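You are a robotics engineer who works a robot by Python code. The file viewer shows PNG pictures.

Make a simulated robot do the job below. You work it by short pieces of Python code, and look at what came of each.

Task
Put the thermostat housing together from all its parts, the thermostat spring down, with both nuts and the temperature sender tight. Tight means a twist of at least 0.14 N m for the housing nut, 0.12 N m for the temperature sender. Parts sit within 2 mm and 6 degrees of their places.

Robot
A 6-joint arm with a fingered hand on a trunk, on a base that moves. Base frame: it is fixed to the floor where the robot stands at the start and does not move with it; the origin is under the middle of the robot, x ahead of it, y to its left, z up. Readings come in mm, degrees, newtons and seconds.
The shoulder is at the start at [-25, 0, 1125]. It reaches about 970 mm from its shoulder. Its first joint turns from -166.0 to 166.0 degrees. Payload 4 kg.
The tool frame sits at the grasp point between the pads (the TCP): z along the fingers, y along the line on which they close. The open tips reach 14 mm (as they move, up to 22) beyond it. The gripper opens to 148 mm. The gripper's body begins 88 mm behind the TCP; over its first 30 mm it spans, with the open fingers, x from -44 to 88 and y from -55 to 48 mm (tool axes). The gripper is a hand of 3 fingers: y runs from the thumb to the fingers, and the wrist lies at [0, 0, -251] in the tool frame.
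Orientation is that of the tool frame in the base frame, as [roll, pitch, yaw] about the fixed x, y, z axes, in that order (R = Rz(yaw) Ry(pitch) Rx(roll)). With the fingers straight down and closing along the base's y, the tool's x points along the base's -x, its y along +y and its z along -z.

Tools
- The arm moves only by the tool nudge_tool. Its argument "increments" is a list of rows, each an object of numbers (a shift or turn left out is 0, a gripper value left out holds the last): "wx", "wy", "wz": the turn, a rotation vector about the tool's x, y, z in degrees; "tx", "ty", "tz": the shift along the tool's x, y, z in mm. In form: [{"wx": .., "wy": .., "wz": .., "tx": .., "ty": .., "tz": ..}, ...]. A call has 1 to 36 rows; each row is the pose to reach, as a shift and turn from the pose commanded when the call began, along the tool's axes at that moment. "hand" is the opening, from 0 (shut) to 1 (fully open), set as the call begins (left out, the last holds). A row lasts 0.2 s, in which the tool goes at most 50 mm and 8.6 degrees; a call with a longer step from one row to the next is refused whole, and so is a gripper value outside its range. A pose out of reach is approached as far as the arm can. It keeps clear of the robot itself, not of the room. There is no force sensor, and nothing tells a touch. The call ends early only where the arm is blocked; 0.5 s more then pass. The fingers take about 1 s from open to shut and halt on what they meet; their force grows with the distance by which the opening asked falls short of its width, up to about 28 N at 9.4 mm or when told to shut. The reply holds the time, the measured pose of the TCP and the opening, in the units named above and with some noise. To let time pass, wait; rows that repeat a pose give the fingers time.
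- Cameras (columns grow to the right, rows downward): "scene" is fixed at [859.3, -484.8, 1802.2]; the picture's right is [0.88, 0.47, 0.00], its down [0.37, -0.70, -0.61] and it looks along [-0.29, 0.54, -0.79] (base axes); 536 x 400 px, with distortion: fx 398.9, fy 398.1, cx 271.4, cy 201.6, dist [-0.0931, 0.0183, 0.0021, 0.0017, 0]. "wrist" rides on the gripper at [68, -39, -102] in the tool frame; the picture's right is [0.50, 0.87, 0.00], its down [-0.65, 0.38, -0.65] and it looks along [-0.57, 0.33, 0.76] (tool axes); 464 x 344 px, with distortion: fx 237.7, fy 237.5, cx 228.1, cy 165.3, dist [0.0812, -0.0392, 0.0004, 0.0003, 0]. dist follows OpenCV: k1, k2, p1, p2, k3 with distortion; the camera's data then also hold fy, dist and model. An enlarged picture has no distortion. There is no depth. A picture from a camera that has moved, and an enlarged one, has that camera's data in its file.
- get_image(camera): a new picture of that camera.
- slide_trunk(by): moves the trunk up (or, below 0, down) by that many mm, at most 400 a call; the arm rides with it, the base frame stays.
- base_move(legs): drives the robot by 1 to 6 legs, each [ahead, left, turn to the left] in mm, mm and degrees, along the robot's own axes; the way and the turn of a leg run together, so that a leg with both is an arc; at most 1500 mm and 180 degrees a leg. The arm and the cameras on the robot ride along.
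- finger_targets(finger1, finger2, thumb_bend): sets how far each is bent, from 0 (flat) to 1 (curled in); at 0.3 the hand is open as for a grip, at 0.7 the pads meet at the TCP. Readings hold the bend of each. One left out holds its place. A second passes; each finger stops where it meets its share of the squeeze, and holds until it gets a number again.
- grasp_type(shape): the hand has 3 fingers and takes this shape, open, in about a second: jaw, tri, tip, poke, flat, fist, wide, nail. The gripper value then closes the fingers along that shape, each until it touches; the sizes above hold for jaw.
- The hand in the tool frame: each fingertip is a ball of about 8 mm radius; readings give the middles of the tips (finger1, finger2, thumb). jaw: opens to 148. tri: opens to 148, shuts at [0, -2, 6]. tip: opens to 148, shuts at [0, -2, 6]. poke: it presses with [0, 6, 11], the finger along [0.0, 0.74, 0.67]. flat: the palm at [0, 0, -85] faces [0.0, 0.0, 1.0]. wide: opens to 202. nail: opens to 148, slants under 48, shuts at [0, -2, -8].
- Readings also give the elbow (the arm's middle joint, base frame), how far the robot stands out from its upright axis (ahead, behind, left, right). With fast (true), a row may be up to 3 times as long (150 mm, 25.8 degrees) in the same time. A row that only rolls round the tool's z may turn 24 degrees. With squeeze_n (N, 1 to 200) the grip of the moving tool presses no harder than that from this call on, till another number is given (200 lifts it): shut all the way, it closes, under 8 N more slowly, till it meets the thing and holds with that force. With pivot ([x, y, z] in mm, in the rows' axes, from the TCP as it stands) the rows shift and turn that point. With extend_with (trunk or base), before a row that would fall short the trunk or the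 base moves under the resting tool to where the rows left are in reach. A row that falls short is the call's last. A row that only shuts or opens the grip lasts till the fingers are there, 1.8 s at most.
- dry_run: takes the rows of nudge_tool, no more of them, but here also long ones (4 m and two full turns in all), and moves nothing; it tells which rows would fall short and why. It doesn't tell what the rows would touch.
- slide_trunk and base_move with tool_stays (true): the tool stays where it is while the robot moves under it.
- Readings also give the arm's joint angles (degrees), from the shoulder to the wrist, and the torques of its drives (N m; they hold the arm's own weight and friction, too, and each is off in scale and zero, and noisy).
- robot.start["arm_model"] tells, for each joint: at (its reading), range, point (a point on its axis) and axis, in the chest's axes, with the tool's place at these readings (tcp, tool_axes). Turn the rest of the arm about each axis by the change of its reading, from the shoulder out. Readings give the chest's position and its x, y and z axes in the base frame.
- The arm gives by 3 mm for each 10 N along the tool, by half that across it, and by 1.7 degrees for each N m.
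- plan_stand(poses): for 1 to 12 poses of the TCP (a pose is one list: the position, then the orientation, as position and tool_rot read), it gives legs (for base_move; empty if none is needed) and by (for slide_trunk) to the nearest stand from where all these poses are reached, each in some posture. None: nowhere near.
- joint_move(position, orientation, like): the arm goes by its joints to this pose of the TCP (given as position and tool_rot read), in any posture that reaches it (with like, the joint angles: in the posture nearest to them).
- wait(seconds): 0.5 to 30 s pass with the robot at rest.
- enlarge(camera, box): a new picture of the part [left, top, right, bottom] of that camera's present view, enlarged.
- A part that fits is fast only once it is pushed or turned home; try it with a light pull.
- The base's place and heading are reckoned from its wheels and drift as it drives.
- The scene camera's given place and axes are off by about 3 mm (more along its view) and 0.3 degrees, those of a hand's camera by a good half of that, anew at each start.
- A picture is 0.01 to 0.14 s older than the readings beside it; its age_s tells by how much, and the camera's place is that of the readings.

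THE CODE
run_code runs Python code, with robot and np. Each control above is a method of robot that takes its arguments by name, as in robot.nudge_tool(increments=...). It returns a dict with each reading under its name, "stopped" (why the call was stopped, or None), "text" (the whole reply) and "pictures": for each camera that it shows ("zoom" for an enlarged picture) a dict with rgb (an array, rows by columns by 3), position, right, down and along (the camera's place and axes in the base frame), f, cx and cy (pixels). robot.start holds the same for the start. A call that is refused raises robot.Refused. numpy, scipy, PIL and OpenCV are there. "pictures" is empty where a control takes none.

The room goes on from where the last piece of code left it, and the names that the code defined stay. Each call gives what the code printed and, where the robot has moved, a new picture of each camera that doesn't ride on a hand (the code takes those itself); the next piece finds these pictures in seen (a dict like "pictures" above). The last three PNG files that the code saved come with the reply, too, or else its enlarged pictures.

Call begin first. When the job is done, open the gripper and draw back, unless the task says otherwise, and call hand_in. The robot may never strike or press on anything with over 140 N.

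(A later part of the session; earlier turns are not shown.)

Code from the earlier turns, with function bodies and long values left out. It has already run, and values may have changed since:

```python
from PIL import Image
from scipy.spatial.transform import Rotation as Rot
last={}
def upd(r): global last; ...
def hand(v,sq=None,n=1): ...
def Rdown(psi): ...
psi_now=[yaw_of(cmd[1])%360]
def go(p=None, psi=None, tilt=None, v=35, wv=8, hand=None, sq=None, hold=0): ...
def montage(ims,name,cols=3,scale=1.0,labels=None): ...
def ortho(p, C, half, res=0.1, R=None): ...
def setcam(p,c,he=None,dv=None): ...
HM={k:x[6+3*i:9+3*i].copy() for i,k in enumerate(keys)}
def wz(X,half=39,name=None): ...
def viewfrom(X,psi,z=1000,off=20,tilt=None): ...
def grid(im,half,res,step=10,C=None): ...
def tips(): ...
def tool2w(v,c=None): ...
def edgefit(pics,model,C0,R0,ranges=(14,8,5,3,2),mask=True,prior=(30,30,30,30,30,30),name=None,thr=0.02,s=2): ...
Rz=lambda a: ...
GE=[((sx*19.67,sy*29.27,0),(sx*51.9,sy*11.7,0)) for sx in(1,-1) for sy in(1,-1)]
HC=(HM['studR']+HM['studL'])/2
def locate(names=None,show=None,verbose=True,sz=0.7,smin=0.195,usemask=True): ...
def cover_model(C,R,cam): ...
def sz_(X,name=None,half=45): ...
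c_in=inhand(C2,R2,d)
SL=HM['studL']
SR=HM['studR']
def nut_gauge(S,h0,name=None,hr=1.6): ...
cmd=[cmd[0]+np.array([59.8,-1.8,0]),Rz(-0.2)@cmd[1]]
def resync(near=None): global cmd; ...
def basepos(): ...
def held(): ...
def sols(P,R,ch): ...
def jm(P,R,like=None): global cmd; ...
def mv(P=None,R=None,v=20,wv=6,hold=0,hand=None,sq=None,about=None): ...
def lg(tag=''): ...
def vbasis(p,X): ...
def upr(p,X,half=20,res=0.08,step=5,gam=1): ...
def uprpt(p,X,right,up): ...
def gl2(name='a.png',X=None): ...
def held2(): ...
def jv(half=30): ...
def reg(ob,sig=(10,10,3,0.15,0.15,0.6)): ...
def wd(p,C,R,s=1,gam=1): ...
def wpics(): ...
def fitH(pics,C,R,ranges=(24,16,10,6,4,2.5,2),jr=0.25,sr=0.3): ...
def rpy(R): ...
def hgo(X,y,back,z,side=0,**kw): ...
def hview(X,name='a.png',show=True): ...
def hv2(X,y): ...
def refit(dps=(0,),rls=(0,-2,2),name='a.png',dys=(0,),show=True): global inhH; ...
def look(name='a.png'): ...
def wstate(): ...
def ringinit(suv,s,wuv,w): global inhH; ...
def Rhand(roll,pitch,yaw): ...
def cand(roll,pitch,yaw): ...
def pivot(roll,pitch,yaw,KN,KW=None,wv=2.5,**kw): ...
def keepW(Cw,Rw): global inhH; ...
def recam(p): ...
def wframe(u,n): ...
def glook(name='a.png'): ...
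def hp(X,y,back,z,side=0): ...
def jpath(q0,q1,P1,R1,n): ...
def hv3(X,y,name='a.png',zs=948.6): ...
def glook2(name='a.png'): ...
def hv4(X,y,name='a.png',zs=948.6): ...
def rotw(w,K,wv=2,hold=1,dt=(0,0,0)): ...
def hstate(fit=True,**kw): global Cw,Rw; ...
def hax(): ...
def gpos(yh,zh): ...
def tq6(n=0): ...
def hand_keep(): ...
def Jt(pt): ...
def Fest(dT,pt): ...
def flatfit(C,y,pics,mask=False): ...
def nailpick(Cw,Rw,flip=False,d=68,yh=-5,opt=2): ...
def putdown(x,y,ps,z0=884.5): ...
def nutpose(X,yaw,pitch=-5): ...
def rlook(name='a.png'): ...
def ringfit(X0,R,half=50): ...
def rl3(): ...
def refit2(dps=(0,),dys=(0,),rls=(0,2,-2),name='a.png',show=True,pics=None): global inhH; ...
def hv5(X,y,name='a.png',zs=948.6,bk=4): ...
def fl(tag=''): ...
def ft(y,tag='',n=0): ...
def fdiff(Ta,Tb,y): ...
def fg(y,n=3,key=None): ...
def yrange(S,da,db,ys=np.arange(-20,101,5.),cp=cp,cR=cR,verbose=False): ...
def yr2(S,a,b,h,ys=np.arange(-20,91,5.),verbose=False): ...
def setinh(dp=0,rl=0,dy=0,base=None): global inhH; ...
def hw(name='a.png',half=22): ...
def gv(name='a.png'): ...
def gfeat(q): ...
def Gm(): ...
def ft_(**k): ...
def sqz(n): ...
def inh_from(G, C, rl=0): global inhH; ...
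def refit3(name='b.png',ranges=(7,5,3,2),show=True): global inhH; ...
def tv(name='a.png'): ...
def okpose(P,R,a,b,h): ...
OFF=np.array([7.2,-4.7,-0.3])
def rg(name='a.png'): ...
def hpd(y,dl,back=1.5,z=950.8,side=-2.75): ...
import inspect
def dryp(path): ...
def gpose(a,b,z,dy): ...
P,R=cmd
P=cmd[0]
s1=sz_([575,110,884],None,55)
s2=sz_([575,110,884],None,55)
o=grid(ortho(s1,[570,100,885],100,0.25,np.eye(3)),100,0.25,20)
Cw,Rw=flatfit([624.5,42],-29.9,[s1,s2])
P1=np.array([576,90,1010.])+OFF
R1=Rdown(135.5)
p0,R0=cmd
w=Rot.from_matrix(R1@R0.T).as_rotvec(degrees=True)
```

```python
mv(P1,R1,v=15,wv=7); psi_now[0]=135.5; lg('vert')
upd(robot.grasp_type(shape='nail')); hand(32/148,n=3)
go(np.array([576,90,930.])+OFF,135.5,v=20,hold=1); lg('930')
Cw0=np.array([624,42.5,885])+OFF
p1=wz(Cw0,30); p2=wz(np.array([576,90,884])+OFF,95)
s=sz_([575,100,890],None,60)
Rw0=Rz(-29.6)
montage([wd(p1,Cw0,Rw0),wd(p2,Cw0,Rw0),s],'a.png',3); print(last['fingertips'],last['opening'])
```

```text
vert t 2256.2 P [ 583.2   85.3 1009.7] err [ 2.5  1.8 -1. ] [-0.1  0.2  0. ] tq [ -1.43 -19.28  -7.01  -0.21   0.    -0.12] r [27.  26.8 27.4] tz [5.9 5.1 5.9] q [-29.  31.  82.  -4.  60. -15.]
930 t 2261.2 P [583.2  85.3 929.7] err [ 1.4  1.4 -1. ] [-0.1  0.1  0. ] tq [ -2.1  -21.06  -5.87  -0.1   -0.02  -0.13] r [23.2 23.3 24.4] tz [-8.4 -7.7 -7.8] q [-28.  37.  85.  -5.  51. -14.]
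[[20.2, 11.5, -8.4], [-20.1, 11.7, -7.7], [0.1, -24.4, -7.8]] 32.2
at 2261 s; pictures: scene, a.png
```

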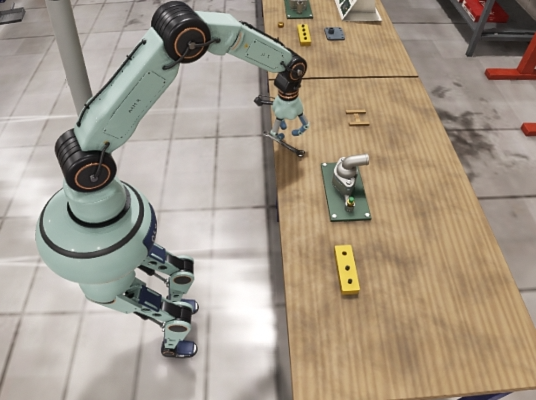

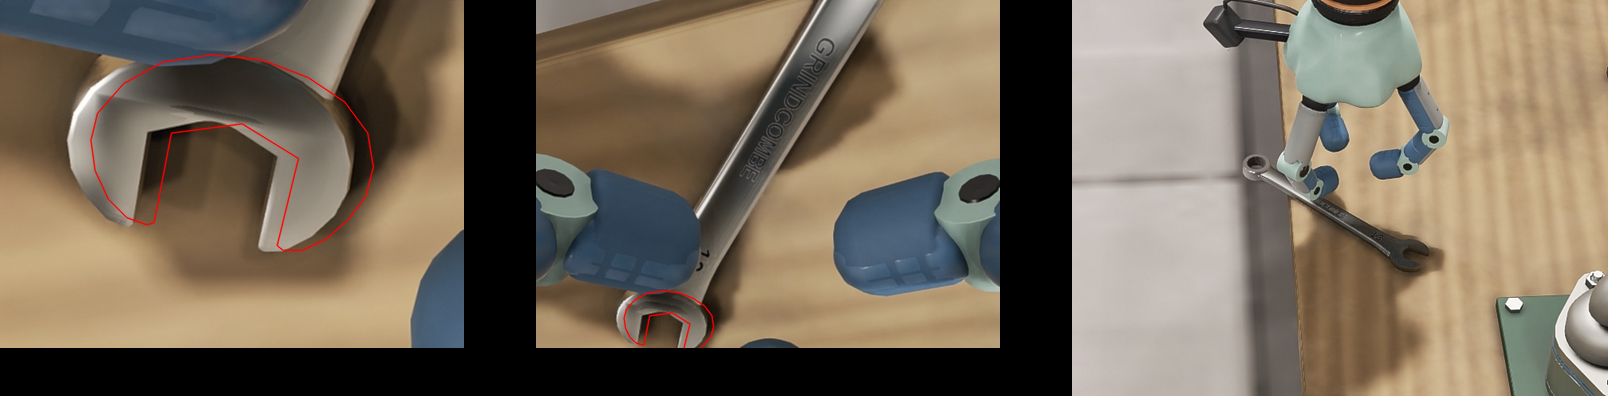

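```python
go(np.array([576,90,990.])+OFF,135.5,v=20); print(basepos())
print(okpose(np.array([583,85,880.]),Rdown(135.5),350,-204,0), okpose(np.array([1029,-249,880.]),Rdown(170.7),350,-204,0), okpose(np.array([1029,-249,900.]),Rdown(170.7),350,-204,0))
bp=basepos(); r=upd(robot.base_move(legs=[[float(350-bp[0]),float(-204-bp[1]),0]],tool_stays=True)); resync(); print(r['stopped'],basepos()); lg('moved'); print(last['stands out'])
```

```text
[  97.15 -179.57    0.  ]
(np.True_, array([-48.,  12., 124., -13.,  38.,  13.])) (np.False_, array([  4.,  67.,  12.,   1.,  90., -85.])) (np.False_, array([  4.,  65.,  12.,   1.,  92., -85.]))
None [ 350.06 -208.21    0.4 ]
moved t 2268.1 P [584.8  85.8 989.4] err [0. 0. 0.] [0. 0. 0.] tq [ -2.14 -12.35  -5.47  -0.09   0.    -0.09] r [23.2 23.3 24.4] tz [-8.4 -7.7 -7.8] q [-50.  10. 124.  -9.  42.  11.]
[311.0, 278.0, 367.0, 260.0]
at 2268 s; pictures: scene
```

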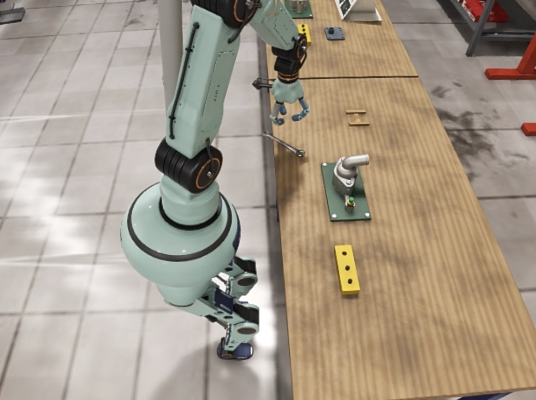

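```python
go(np.array([582,88,935.]),135.5,v=20,hold=1); lg('935')
Cw0=np.array([624,42.5,885])+OFF
p1=wz(Cw0,34); p2=wz(np.array([576,90,884])+OFF,95)
path=[(np.array([582,88,1060.]),Rdown(135.5)),(np.array([850,0,1060.]),Rdown(150)),(np.array([980,-240,1000.]),Rdown(170.7)),(np.array([1000,-240,900.]),Rdown(170.7)),(np.array([1010,-240,880.]),Rdown(170.7)),(np.array([1022,-240,880.]),Rdown(170.7))]
dryp(path)
montage([wd(p1,Cw0,Rw0),wd(p2,Cw0,Rw0),robot.start['pictures']['scene']],'a.png',3)
```

```text
935 t 2269.1 P [582.  88. 935.] err [-0.9  1.5  0.5] [-0.1  0.1  0.1] tq [ -2.04 -13.1   -4.79  -0.13  -0.02  -0.13] r [23.2 23.3 24.4] tz [-8.4 -7.7 -7.8] q [-50.  17. 126. -11.  33.  13.]
every row is in reach
fingertips at the last pose, as now bent (base frame): [[976.0, 321.0, 888.0], [1013.0, 336.0, 888.0], [1007.0, 295.0, 888.0]]
at 2269 s; pictures: scene, a.png
```

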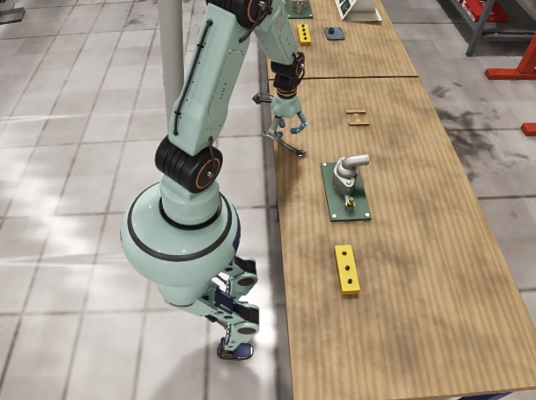

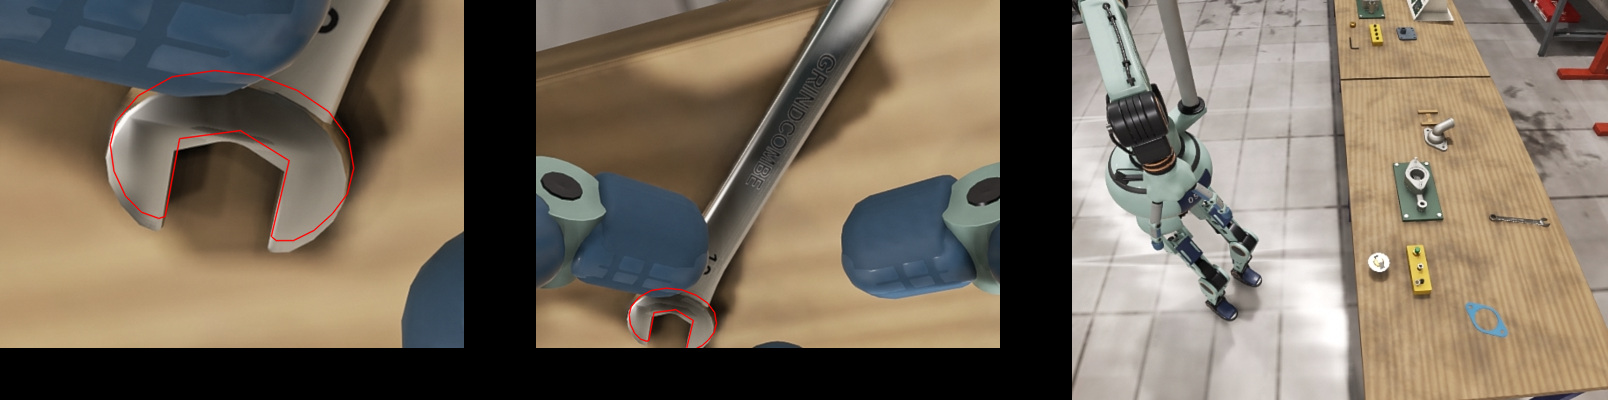

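```python
C1,R1=flatfit(Cw0[:2]+[1.5,-1],-29.6,[p1])
Cc=np.array([C1[0],C1[1],885.]); Rc=Rz(-29.8)
print('OFF now',Cc-np.array([624,42.5,885]))
z=nailpick(Cc,Rc,opt=1); lg('down')
X=tool2w([0,0,-3]); w=wz(X,50); s=sz_(X-OFF,None,40)
montage([wd(p1,C1,R1),w,s],'a.png',3)
```

```text
[631.74  37.18 885.99] [  0.74  -0.69 -29.25] (88, 0.25)
OFF now [ 7.74 -5.32  0.  ]
882.5 [ 0.4  0.1 -1.4]
881.5 [-0.   0.3  0. ]
880.5 [ 0.4 -0.  -1.7]
879.5 [-0.5  0.5  0. ]
878.5 [-0.2  0.3  3.6]
down t 2273.9 P [586.7  88.3 878.5] err [0.7 0.8 0.1] [-0.1  0.1  0. ] tq [ -2.22 -13.41  -3.09  -0.25   0.02  -0.05] r [23.6 23.5 24.4] tz [-8.9 -8.7 -7.8] q [-49.  25. 126. -14.  25.  16.]
Traceback (most recent call last):
  File "code19", line 15, in wz
    return zoom_at('wrist',X,half,name,setcam(WREF,(cmd[0],cmd[1])))
  File "code11", line 4, in zoom_at
    u,v=proj(p,X)[0]; Wd,Ht=(536,400) if cam=='scene' else (464,344)
        ~~~~^^^^^
  File "code15", line 17, in <lambda>
    proj=lambda p,X: fproj(p,np.array(X,float))
                     ~~~~~^^^^^^^^^^^^^^^^^^^^^
  File "code15", line 11, in fproj
    c=(np.atleast_2d(X)-p['position'])@Rc(p).T; x=c[:,0]/c[:,2]; y=c[:,1]/c[:,2]
                                       ~~^^^
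TypeError: 'numpy.ndarray' object is not callable
at 2274 s; pictures: scene
```

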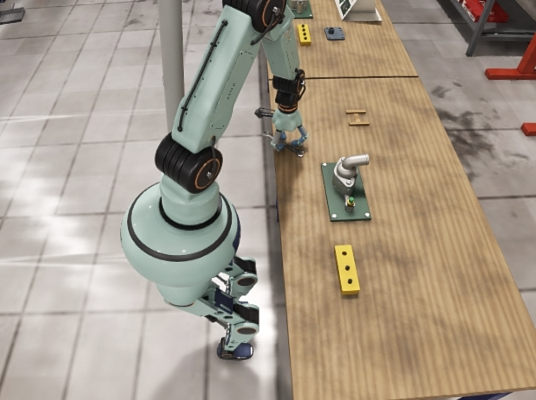

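```python
Rwr=Rc.copy(); Cwr=Cc.copy()
Rc=lambda p: np.array([p['right'],p['down'],p['along']])
X=tool2w([0,0,-3]); w=wz(X,50); s=sz_(X-OFF,None,40)
montage([wd(p1,C1,R1),w,s],'a.png',3)
```

```text
at 2274 s; pictures: a.png
```

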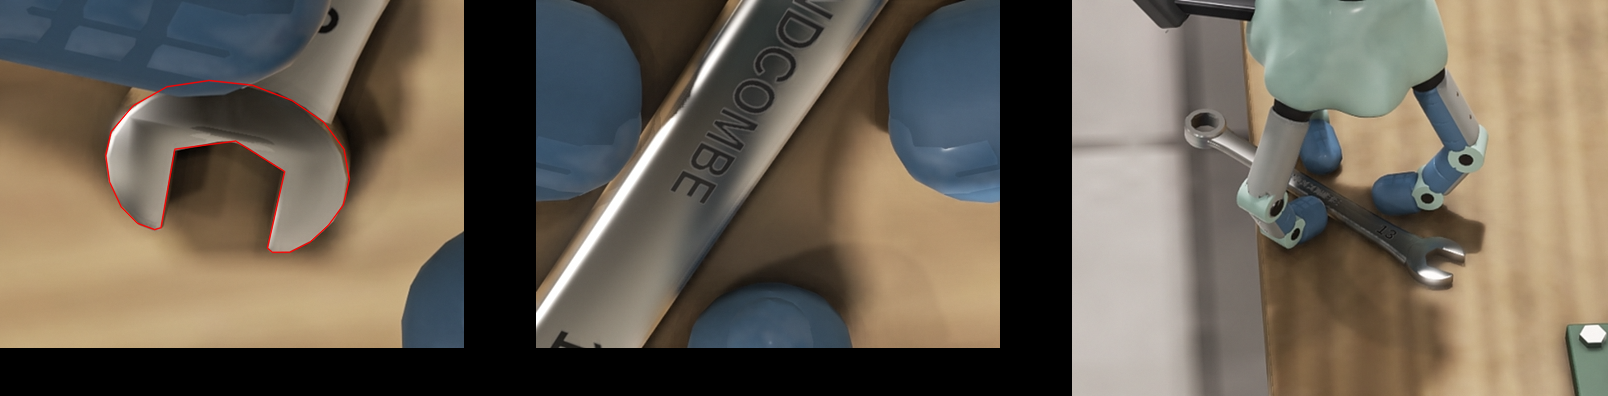

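```python
hand(0,sq=5,n=5); lg('shut'); print(last['opening'],last['fingertips'])
P=cmd[0].copy(); go(P+[0,0,4],v=2); go(P+[0,0,12],v=4,hold=2); lg('lift')
X=tool2w([0,0,-3]); w=wz(X,50); s=sz_(X-OFF,None,45)
montage([w,s],'a.png',2); print(last['opening'],last['fingertips'])
```

```text
shut t 2275.4 P [586.7  88.3 878.5] err [-0.8  1.5  1. ] [ 0.  -0.   0.1] tq [ -2.14 -12.2   -2.07  -0.06   0.62  -0.09] r [ 8.1  8.6 21.8] tz [-8.8 -7.8 -8.2] q [-49.  25. 126. -14.  25.  16.]
12.2 [[7.1, 3.8, -8.8], [-7.2, 4.7, -7.8], [0.0, -21.8, -8.2]]
lift t 2277.1 P [586.7  88.3 890.5] err [-1.1  0.8 -0.9] [-0.1  0.1  0.1] tq [ -2.37 -14.66  -4.29  -0.17   0.08  -0.06] r [ 8.2  8.6 20. ] tz [-8.5 -7.8 -8.5] q [-49.  23. 126. -13.  26.  15.]
9.6 [[6.5, 5.0, -8.5], [-7.2, 4.7, -7.8], [-0.3, -20.0, -8.5]]
at 2277 s; pictures: scene, a.png
```

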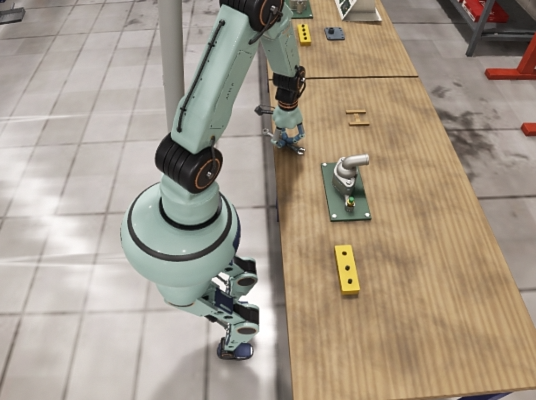

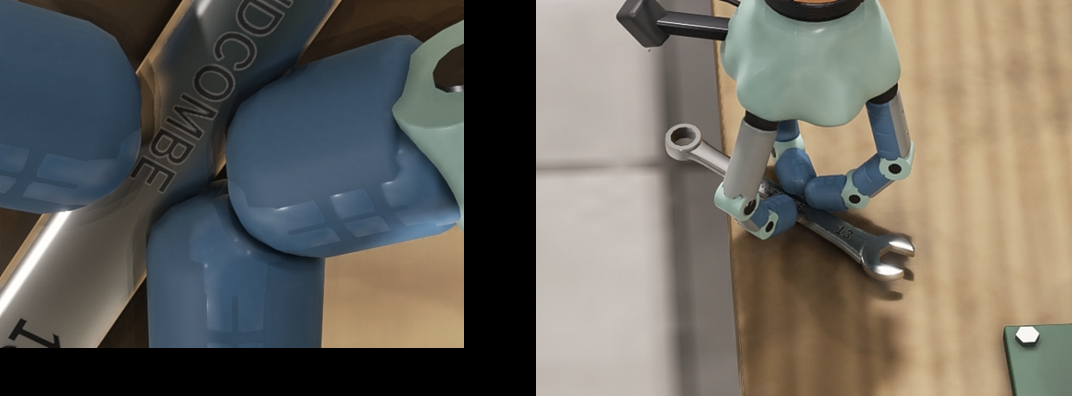

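```python
OFF=np.array([7.7,-5.3,-0.3])
print(dict(psi=psi_now[0]))
go([640,80,892],150,v=10,wv=3); ok=held(); print(tips()[[0,2,4]])
if ok:
    go([800,75,892],170.7,v=16,wv=3); ok=held(); print(tips()[[0,2,4]])
if ok:
    go([930,60,892],170.7,v=16); ok=held(); print(tips()[[0,2,4]])
X=tool2w([0,0,-3]); w=wz(X,50); s=sz_(X-OFF,None,55)
montage([w,s],'a.png',2); lg('')
```

```text
{'psi': np.float64(135.6)}
[ 8.2  8.6 20. ]
[ 8.2  8.6 20. ]
[ 8.2  8.6 20. ]
 t 2283.9 P [930.  60. 892.] err [-1.2 -0.2 -0.7] [-0.  -0.2 -0.3] tq [ -2.58 -25.15  -6.83  -0.26   0.    -0.01] r [ 8.2  8.6 20. ] tz [-8.5 -7.8 -8.5] q [-24.  52.  61.  -4.  60. -55.]
at 2284 s; pictures: scene, a.png
```

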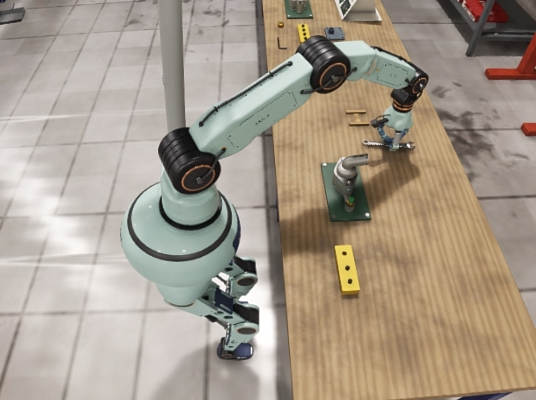

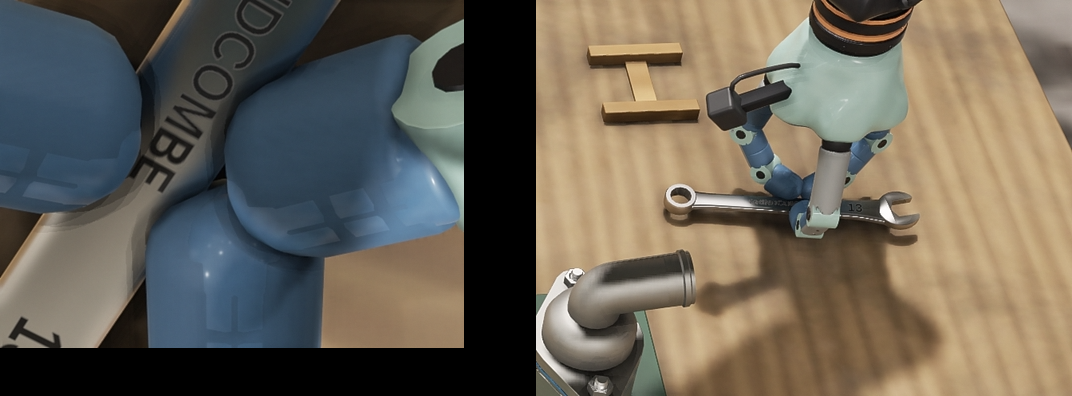

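```python
go([985,-20,892],170.7,v=16); ok=held()
if ok: go([1010,-160,892],170.7,v=16); ok=held()
if ok: go([1022,-245,890],170.7,v=14,hold=1); ok=held()
lg('home')
if ok: putdown(1022,-245,170.7)
s=sz_([1015,-243,885],None,55); lg('')
montage([s],'a.png',1)
```

```text
home t 2290.1 P [1022. -245.  890.] err [-1.5 -0.1  0.6] [ 0.1 -0.2 -0.3] tq [ -1.13 -26.09  -7.72  -0.3   -0.04  -0.04] r [ 8.2  8.6 20. ] tz [-8.5 -7.8 -8.5] q [  3.  60.  44.   1.  68. -84.]
882.5 [-0.2  0.2  1.2] [ 8.2  8.6 20. ]
881.5 [ 0.1 -0.1  2.2] [ 8.2  9.3 20. ]
 t 2294.9 P [1022.  -245.   906.5] err [-1.3  0.9 -0.9] [ 0.1 -0.3 -0.3] tq [ -0.61 -24.92  -7.14  -0.21   0.07  -0.09] r [24.2 23.9 23.1] tz [-8.1 -7.5 -7.5] q [  3.  59.  44.   0.  70. -84.]
at 2295 s; pictures: scene, a.png
```

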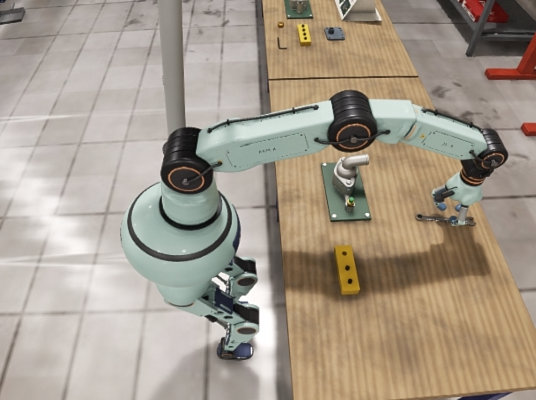

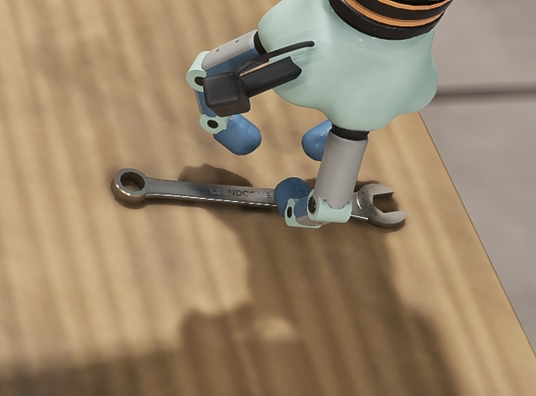

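```python
go([985,-245,960],170.7,v=20); go([900,-280,1080],170.7,v=30)
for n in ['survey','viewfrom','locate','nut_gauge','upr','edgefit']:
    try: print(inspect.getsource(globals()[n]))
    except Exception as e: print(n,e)
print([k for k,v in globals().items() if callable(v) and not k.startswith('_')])
s=sz_([1015,-243,885],None,55); Cq,Rq=flatfit([1082,-254],5.3,[s]); montage([wd(s,Cq,Rq),sz_([738,-110,935],None,45)],'a.png',2)
```

```text
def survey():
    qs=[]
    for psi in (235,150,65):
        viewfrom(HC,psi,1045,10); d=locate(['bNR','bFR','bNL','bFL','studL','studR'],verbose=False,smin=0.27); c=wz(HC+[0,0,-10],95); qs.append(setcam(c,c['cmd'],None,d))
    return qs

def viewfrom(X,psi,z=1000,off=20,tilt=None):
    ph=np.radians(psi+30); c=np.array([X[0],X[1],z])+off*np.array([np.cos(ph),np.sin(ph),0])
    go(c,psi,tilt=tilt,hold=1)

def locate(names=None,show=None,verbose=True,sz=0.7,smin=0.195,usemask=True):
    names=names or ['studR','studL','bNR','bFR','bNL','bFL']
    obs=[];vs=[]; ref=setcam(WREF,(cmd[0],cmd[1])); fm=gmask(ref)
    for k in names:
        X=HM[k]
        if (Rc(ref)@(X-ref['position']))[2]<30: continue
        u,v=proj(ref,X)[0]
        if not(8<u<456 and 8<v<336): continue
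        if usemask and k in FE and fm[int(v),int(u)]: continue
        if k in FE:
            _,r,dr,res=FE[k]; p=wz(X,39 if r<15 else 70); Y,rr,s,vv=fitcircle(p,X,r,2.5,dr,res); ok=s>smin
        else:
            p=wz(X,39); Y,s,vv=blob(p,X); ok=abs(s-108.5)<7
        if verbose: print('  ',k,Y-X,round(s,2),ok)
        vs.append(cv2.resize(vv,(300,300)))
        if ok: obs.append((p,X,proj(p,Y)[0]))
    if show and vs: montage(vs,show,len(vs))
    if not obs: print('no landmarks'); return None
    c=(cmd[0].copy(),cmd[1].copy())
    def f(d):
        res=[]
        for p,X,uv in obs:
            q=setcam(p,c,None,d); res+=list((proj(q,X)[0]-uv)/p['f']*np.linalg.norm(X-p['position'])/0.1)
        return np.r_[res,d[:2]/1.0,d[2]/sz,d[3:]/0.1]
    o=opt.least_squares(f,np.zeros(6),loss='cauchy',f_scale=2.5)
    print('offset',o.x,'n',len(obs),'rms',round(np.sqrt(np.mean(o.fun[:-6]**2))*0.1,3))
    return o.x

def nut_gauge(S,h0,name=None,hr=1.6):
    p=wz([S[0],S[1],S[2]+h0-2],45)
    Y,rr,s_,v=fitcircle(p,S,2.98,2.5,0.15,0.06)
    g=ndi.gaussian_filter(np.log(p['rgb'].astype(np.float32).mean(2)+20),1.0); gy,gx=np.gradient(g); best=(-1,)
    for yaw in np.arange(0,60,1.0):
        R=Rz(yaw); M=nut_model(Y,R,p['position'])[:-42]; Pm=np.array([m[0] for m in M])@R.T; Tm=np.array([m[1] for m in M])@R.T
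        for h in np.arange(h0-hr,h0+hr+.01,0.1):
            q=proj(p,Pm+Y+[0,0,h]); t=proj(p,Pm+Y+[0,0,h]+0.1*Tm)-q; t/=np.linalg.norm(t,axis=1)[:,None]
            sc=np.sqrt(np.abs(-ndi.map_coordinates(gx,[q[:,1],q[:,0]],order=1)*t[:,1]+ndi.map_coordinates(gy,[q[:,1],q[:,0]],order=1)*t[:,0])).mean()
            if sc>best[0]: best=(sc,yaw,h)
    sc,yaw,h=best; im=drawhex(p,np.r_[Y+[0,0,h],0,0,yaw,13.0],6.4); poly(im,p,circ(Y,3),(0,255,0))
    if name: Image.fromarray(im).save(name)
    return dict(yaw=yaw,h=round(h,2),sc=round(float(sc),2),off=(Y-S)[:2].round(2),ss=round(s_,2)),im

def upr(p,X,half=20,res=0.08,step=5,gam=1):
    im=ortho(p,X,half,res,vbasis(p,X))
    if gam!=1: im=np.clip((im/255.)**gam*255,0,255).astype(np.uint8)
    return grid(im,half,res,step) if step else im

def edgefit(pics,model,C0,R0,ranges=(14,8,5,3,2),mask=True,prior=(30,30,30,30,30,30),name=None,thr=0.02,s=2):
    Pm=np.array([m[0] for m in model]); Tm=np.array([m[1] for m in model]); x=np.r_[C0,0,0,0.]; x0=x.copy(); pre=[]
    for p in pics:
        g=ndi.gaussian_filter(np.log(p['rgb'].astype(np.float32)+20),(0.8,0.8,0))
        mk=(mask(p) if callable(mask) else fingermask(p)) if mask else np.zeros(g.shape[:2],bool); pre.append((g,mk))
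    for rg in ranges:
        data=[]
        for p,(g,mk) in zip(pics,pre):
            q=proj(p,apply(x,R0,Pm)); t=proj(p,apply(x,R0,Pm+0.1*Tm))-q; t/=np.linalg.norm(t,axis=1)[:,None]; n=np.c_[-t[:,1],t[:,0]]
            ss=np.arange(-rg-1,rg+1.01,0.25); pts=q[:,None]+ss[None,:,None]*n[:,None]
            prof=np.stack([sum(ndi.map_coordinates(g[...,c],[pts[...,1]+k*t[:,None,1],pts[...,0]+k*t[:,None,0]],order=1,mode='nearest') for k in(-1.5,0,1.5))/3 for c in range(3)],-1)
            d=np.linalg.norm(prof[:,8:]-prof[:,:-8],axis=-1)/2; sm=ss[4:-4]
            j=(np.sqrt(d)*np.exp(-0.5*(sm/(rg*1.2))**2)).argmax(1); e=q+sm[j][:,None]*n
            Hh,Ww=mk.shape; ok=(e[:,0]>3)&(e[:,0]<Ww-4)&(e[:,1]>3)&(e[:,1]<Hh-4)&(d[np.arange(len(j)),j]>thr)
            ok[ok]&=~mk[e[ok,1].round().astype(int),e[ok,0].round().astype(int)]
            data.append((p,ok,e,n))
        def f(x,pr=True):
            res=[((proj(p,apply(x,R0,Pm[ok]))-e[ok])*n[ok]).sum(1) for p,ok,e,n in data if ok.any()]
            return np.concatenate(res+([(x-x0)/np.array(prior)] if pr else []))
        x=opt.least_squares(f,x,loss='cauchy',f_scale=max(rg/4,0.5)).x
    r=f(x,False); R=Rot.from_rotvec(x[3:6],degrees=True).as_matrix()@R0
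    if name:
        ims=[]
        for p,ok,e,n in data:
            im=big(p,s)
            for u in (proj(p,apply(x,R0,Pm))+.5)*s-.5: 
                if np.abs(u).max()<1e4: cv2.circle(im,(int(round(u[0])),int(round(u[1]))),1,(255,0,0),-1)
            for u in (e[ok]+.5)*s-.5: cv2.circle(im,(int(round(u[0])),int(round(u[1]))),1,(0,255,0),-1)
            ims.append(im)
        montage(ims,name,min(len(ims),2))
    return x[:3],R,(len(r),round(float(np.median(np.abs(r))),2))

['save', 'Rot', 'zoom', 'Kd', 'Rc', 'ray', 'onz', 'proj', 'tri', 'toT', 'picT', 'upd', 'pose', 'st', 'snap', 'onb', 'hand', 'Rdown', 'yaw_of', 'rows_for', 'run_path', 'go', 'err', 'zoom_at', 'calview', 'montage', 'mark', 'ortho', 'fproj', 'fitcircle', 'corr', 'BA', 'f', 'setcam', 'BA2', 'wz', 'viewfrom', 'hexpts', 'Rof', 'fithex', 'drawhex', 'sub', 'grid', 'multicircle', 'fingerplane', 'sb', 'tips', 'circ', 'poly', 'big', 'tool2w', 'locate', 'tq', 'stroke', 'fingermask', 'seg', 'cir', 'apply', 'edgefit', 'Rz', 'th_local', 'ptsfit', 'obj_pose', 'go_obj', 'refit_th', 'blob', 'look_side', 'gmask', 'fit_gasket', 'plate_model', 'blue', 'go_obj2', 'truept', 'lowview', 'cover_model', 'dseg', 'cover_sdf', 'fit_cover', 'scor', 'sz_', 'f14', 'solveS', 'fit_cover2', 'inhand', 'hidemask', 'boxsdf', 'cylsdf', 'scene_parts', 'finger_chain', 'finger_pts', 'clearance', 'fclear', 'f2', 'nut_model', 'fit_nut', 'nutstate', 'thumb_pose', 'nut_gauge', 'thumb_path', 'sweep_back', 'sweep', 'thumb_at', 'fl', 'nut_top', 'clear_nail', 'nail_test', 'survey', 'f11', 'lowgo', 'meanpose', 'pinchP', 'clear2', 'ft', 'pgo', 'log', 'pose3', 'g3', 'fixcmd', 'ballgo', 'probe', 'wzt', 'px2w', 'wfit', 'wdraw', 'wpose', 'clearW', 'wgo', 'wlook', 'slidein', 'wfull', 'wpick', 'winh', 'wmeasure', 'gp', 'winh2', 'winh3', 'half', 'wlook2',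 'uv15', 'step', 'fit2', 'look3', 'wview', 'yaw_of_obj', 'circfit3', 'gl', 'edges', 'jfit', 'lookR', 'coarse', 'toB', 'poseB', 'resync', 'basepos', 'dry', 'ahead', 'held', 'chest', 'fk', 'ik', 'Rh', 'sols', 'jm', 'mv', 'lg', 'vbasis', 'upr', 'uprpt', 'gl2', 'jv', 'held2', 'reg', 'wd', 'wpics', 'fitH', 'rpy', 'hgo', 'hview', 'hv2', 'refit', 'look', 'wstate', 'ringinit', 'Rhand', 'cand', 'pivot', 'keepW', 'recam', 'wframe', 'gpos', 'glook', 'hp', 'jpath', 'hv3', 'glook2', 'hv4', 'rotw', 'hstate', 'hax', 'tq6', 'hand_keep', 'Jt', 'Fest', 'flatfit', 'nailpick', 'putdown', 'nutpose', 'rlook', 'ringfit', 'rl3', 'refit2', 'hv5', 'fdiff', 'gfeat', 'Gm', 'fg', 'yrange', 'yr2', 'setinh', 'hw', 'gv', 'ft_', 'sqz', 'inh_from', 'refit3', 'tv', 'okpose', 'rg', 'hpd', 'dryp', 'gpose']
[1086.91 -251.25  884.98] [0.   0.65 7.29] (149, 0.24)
at 2298 s; pictures: scene, a.png
```

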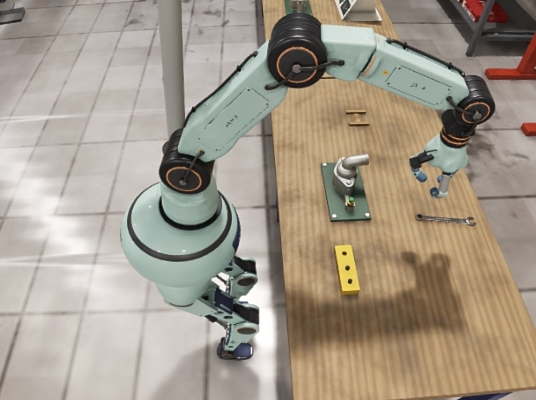

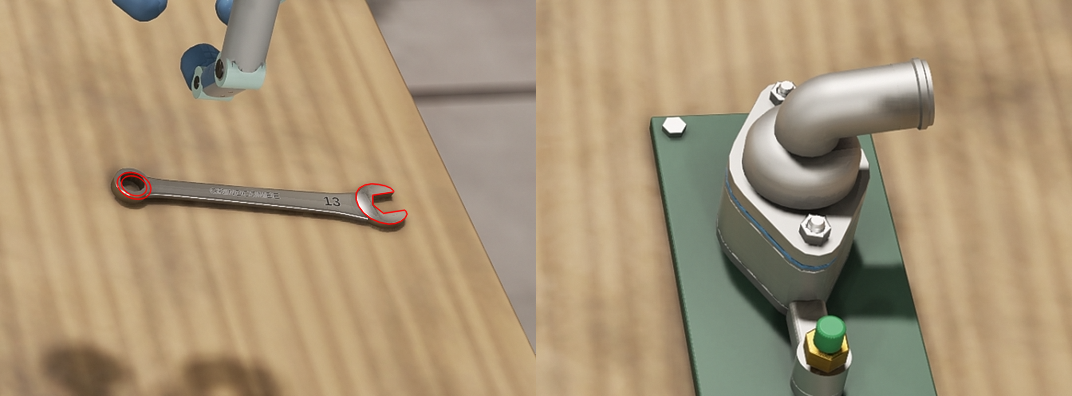

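```python
upd(robot.grasp_type(shape='jaw')); print(last['opening'])
HM0={k:np.array(v,float).copy() for k,v in HM.items()}
for k in HM: HM[k]=HM0[k]+OFF
qs=[]
for psi in (235,150,65):
    viewfrom(HC+OFF,psi,1055,10); d=locate(['bNR','bFR','bNL','bFL','studL','studR'],verbose=True,smin=0.27); c=wz(HC+OFF+[0,0,-10],95)
    qs.append(setcam(c,c['cmd'],None,d) if d is not None else c)
montage(qs,'a.png',3)
```

```text
145.1
   bNL [-3.1  -1.05  0.  ] 106.28 True
   bFL [-2.96  0.68  0.  ] -53.59 False
   studL [-1.09 -1.11  0.  ] 0.15 False
   studR [-3.35 -2.51  0.  ] 0.29 True
offset [ 3.13  3.07 -2.03 -0.12 -0.02  0.29] n 2 rms 0.052
   bNR [-3.56 -0.96  0.  ] -87.37 False
   bFR [-4.71 -1.79  0.  ] -102.16 False
   bNL [-2.7  -1.81  0.  ] 104.15 True
   bFL [-2.7  -2.54  0.  ] 106.46 True
   studL [-2.41  0.05  0.  ] 0.16 False
   studR [-1.92 -2.16  0.  ] 0.15 False
offset [ 2.97  2.04 -0.11  0.03 -0.06  0.34] n 2 rms 0.057
   bNR [-3.19 -1.86  0.  ] 107.79 True
   bFR [-3.27 -2.46  0.  ] 105.95 True
   studL [-2.47 -2.26  0.  ] 0.38 True
   studR [0.85 2.41 0.  ] 0.21 False
offset [2.65 2.29 0.16 0.   0.02 0.26] n 3 rms 0.036
at 2306 s; pictures: scene, a.png
```

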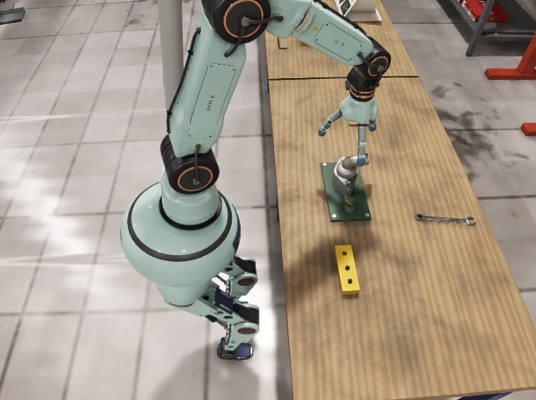

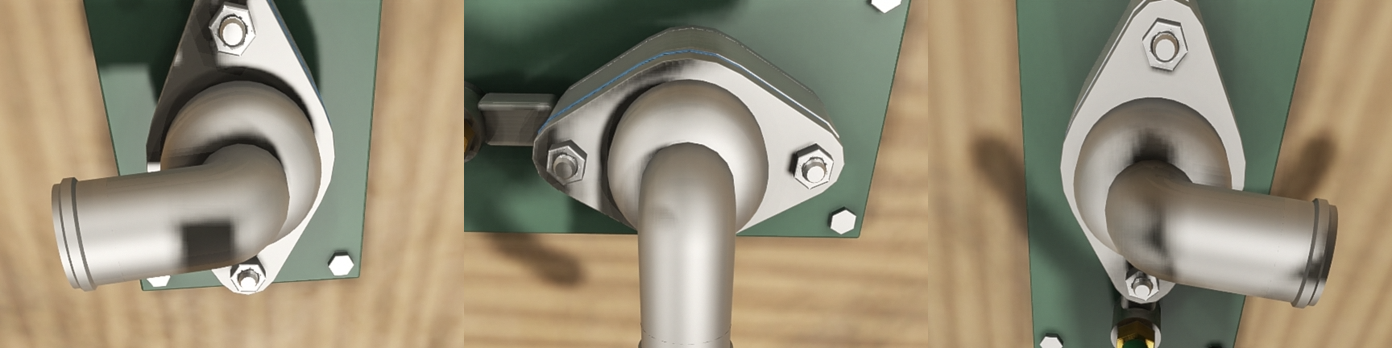

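```python
OFF=np.array([4.9,-7.4,-0.3])
for k in HM: HM[k]=HM0[k]+OFF
qs=[]; gz=[]
for psi in (65,150,235):
    viewfrom(HC+OFF,psi,1050,10); d=locate(['bNR','bFR','bNL','bFL','studL','studR'],verbose=False,smin=0.27); c=wz(HC+OFF+[0,0,-5],105)
    qs.append(setcam(c,c['cmd'],None,d) if d is not None else c)
    if psi==150:
        for S in (SL,SR):
            g,im=nut_gauge(S+OFF-d[:3],-3.8); print(g); gz.append(im)
print(HC,GE, c_in)
C0=np.r_[HC[:2],941.9]+OFF
for y0 in (-90,):
    R0=Rz(y0)
    mods=[cover_model(C0,R0,p['position']) for p in qs]
    print([len(m) for m in mods])
    for p,m in zip(qs,mods):
        m=[x for x in m if abs(abs(x[0][0])-45.2)>6 or abs(x[0][1])>6 or True]
        C,R,e=edgefit([p],[x for x in m if np.hypot(abs(x[0][0])-45.2,x[0][1])>6],C0,R0,ranges=(8,5,3,2),mask=False,prior=(5,5,0.05,0.05,0.05,3))
        print((C-C0).round(2),rpy(R),e)
montage(qs+gz,'a.png',3)
```

```text
offset [-0.11 -0.13  0.04  0.06  0.01  0.44] n 4 rms 0.032
offset [ 0.61  0.19  0.26 -0.11 -0.01  0.64] n 5 rms 0.037
{'yaw': np.float64(53.0), 'h': np.float64(-3.8), 'sc': 0.39, 'off': array([0.48, 0.07]), 'ss': np.float64(0.34)}
{'yaw': np.float64(45.0), 'h': np.float64(-4.1), 'sc': 0.42, 'off': array([-0.55,  0.04]), 'ss': np.float64(0.24)}
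offset [0.25 0.81 0.28 0.03 0.06 0.58] n 3 rms 0.03
[737.88 -93.17 952.29] [((19.67, 29.27, 0), (51.9, 11.7, 0)), ((19.67, -29.27, 0), (51.9, -11.7, 0)), ((-19.67, 29.27, 0), (-51.9, 11.7, 0)), ((-19.67, -29.27, 0), (-51.9, -11.7, 0))] (array([-0.19, -0.3 , 14.91]), array([[-1.  ,  0.  ,  0.01],
       [ 0.  ,  1.  ,  0.04],
       [-0.01,  0.04, -1.  ]]))
[113, 130, 114]
[ 0.42 -0.92 -0.  ] [  0.     0.   -89.64] (61, 0.21)
[ 0.49 -0.83 -0.01] [ -0.01  -0.   -90.25] (70, 0.28)
[ 0.73 -0.35 -0.  ] [  0.    -0.   -90.85] (62, 0.23)
at 2312 s; pictures: scene, a.png
```

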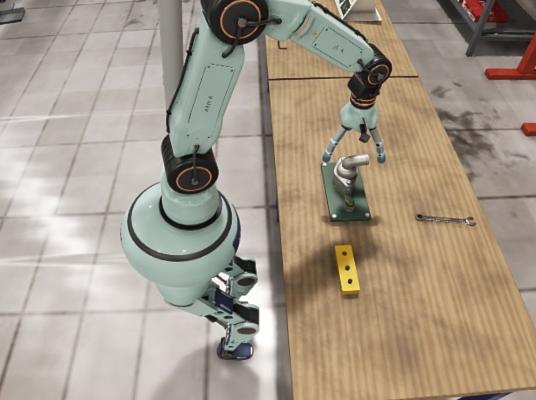

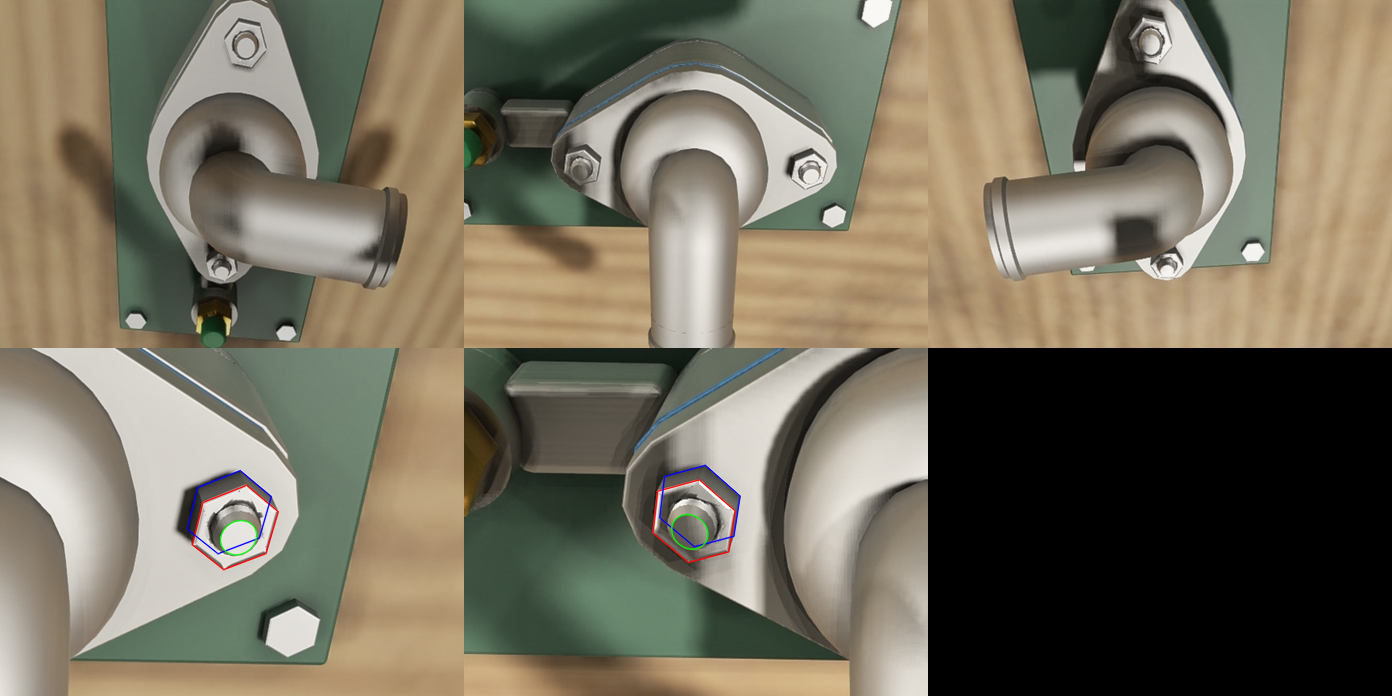

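```python
for k in HM: HM[k]=HM0[k].copy()
go([cmd[0][0],cmd[0][1],1130],200,v=25); go([640,120,1150],160,v=30); lg('clear'); print(last['opening'],last['shape'])
upd(robot.wait(seconds=3))
s=robot.get_image(camera='scene')['pictures']['scene']
a=sz_([738,-110,935],None,36); b_=sz_([737,-191,930],None,22); t=sz_([700,-380,885],None,70); h=sz_([840,207,885],None,40)
montage([robot.start['pictures']['scene'],s,a,b_,t,h],'a.png',3)
```

```text
clear t 2315.8 P [ 640.  120. 1150.] err [-1.8  1.6  0.2] [-0.1 -0.2 -0.3] tq [ -1.88 -12.91  -6.81  -0.13   0.01  -0.1 ] r [81.7 81.8 81.4] tz [5.1 6.6 5.8] q [-50.   7.  98.  -6.  70. -18.]
147.9 jaw
at 2319 s; pictures: scene, a.png
```

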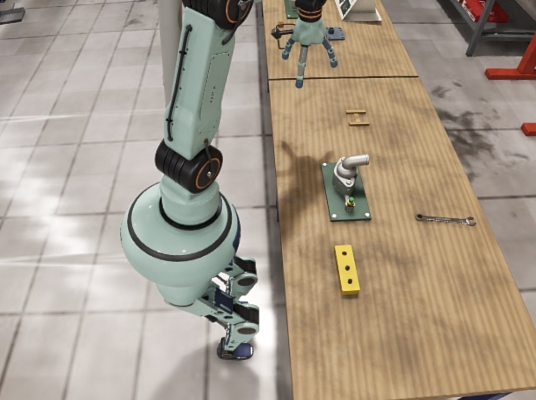

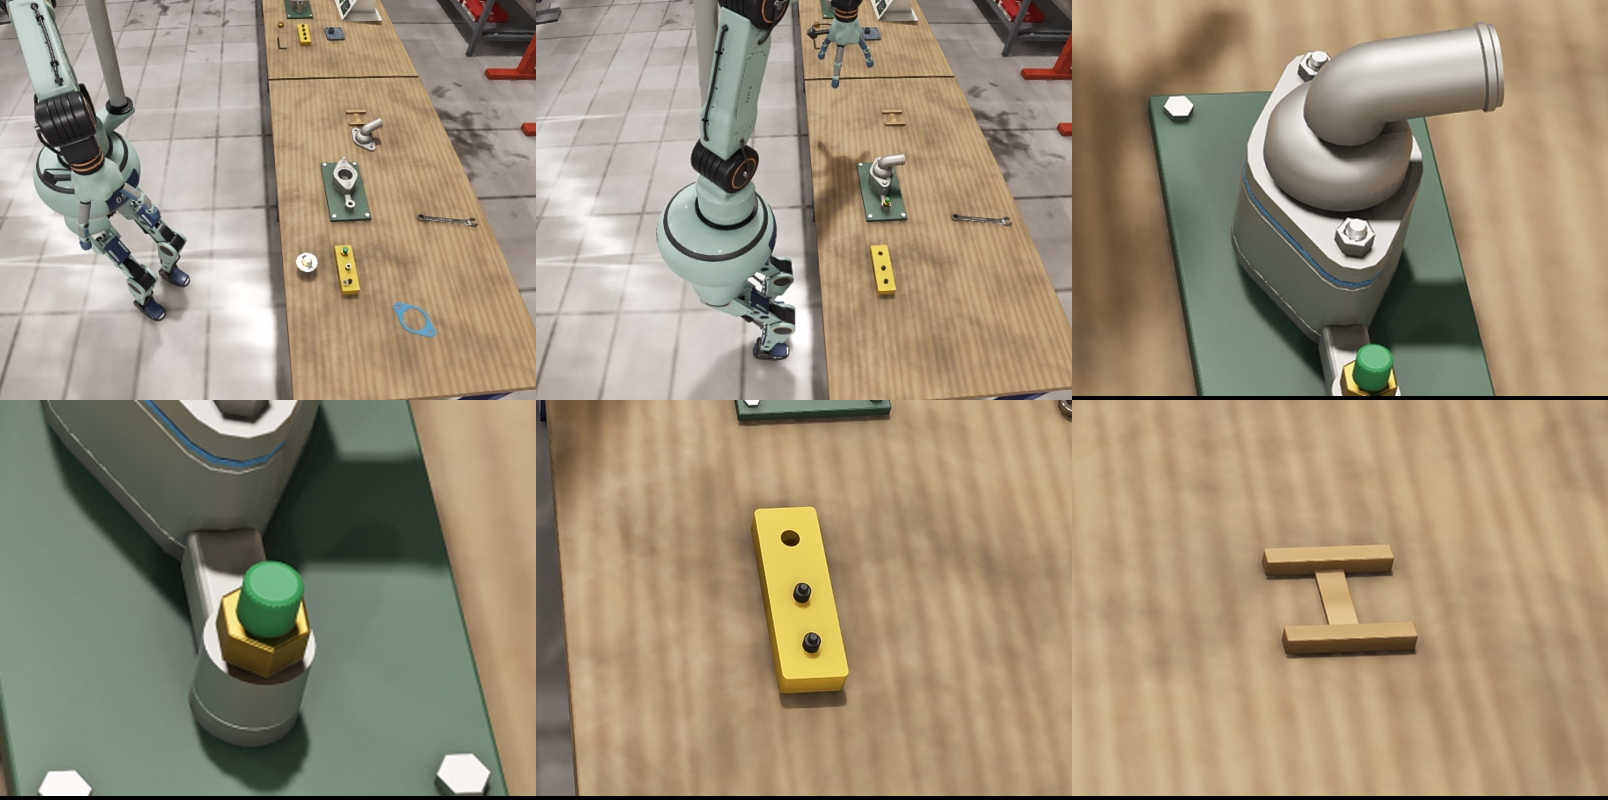

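Request:
hand_in()

```text
Handed in.
```

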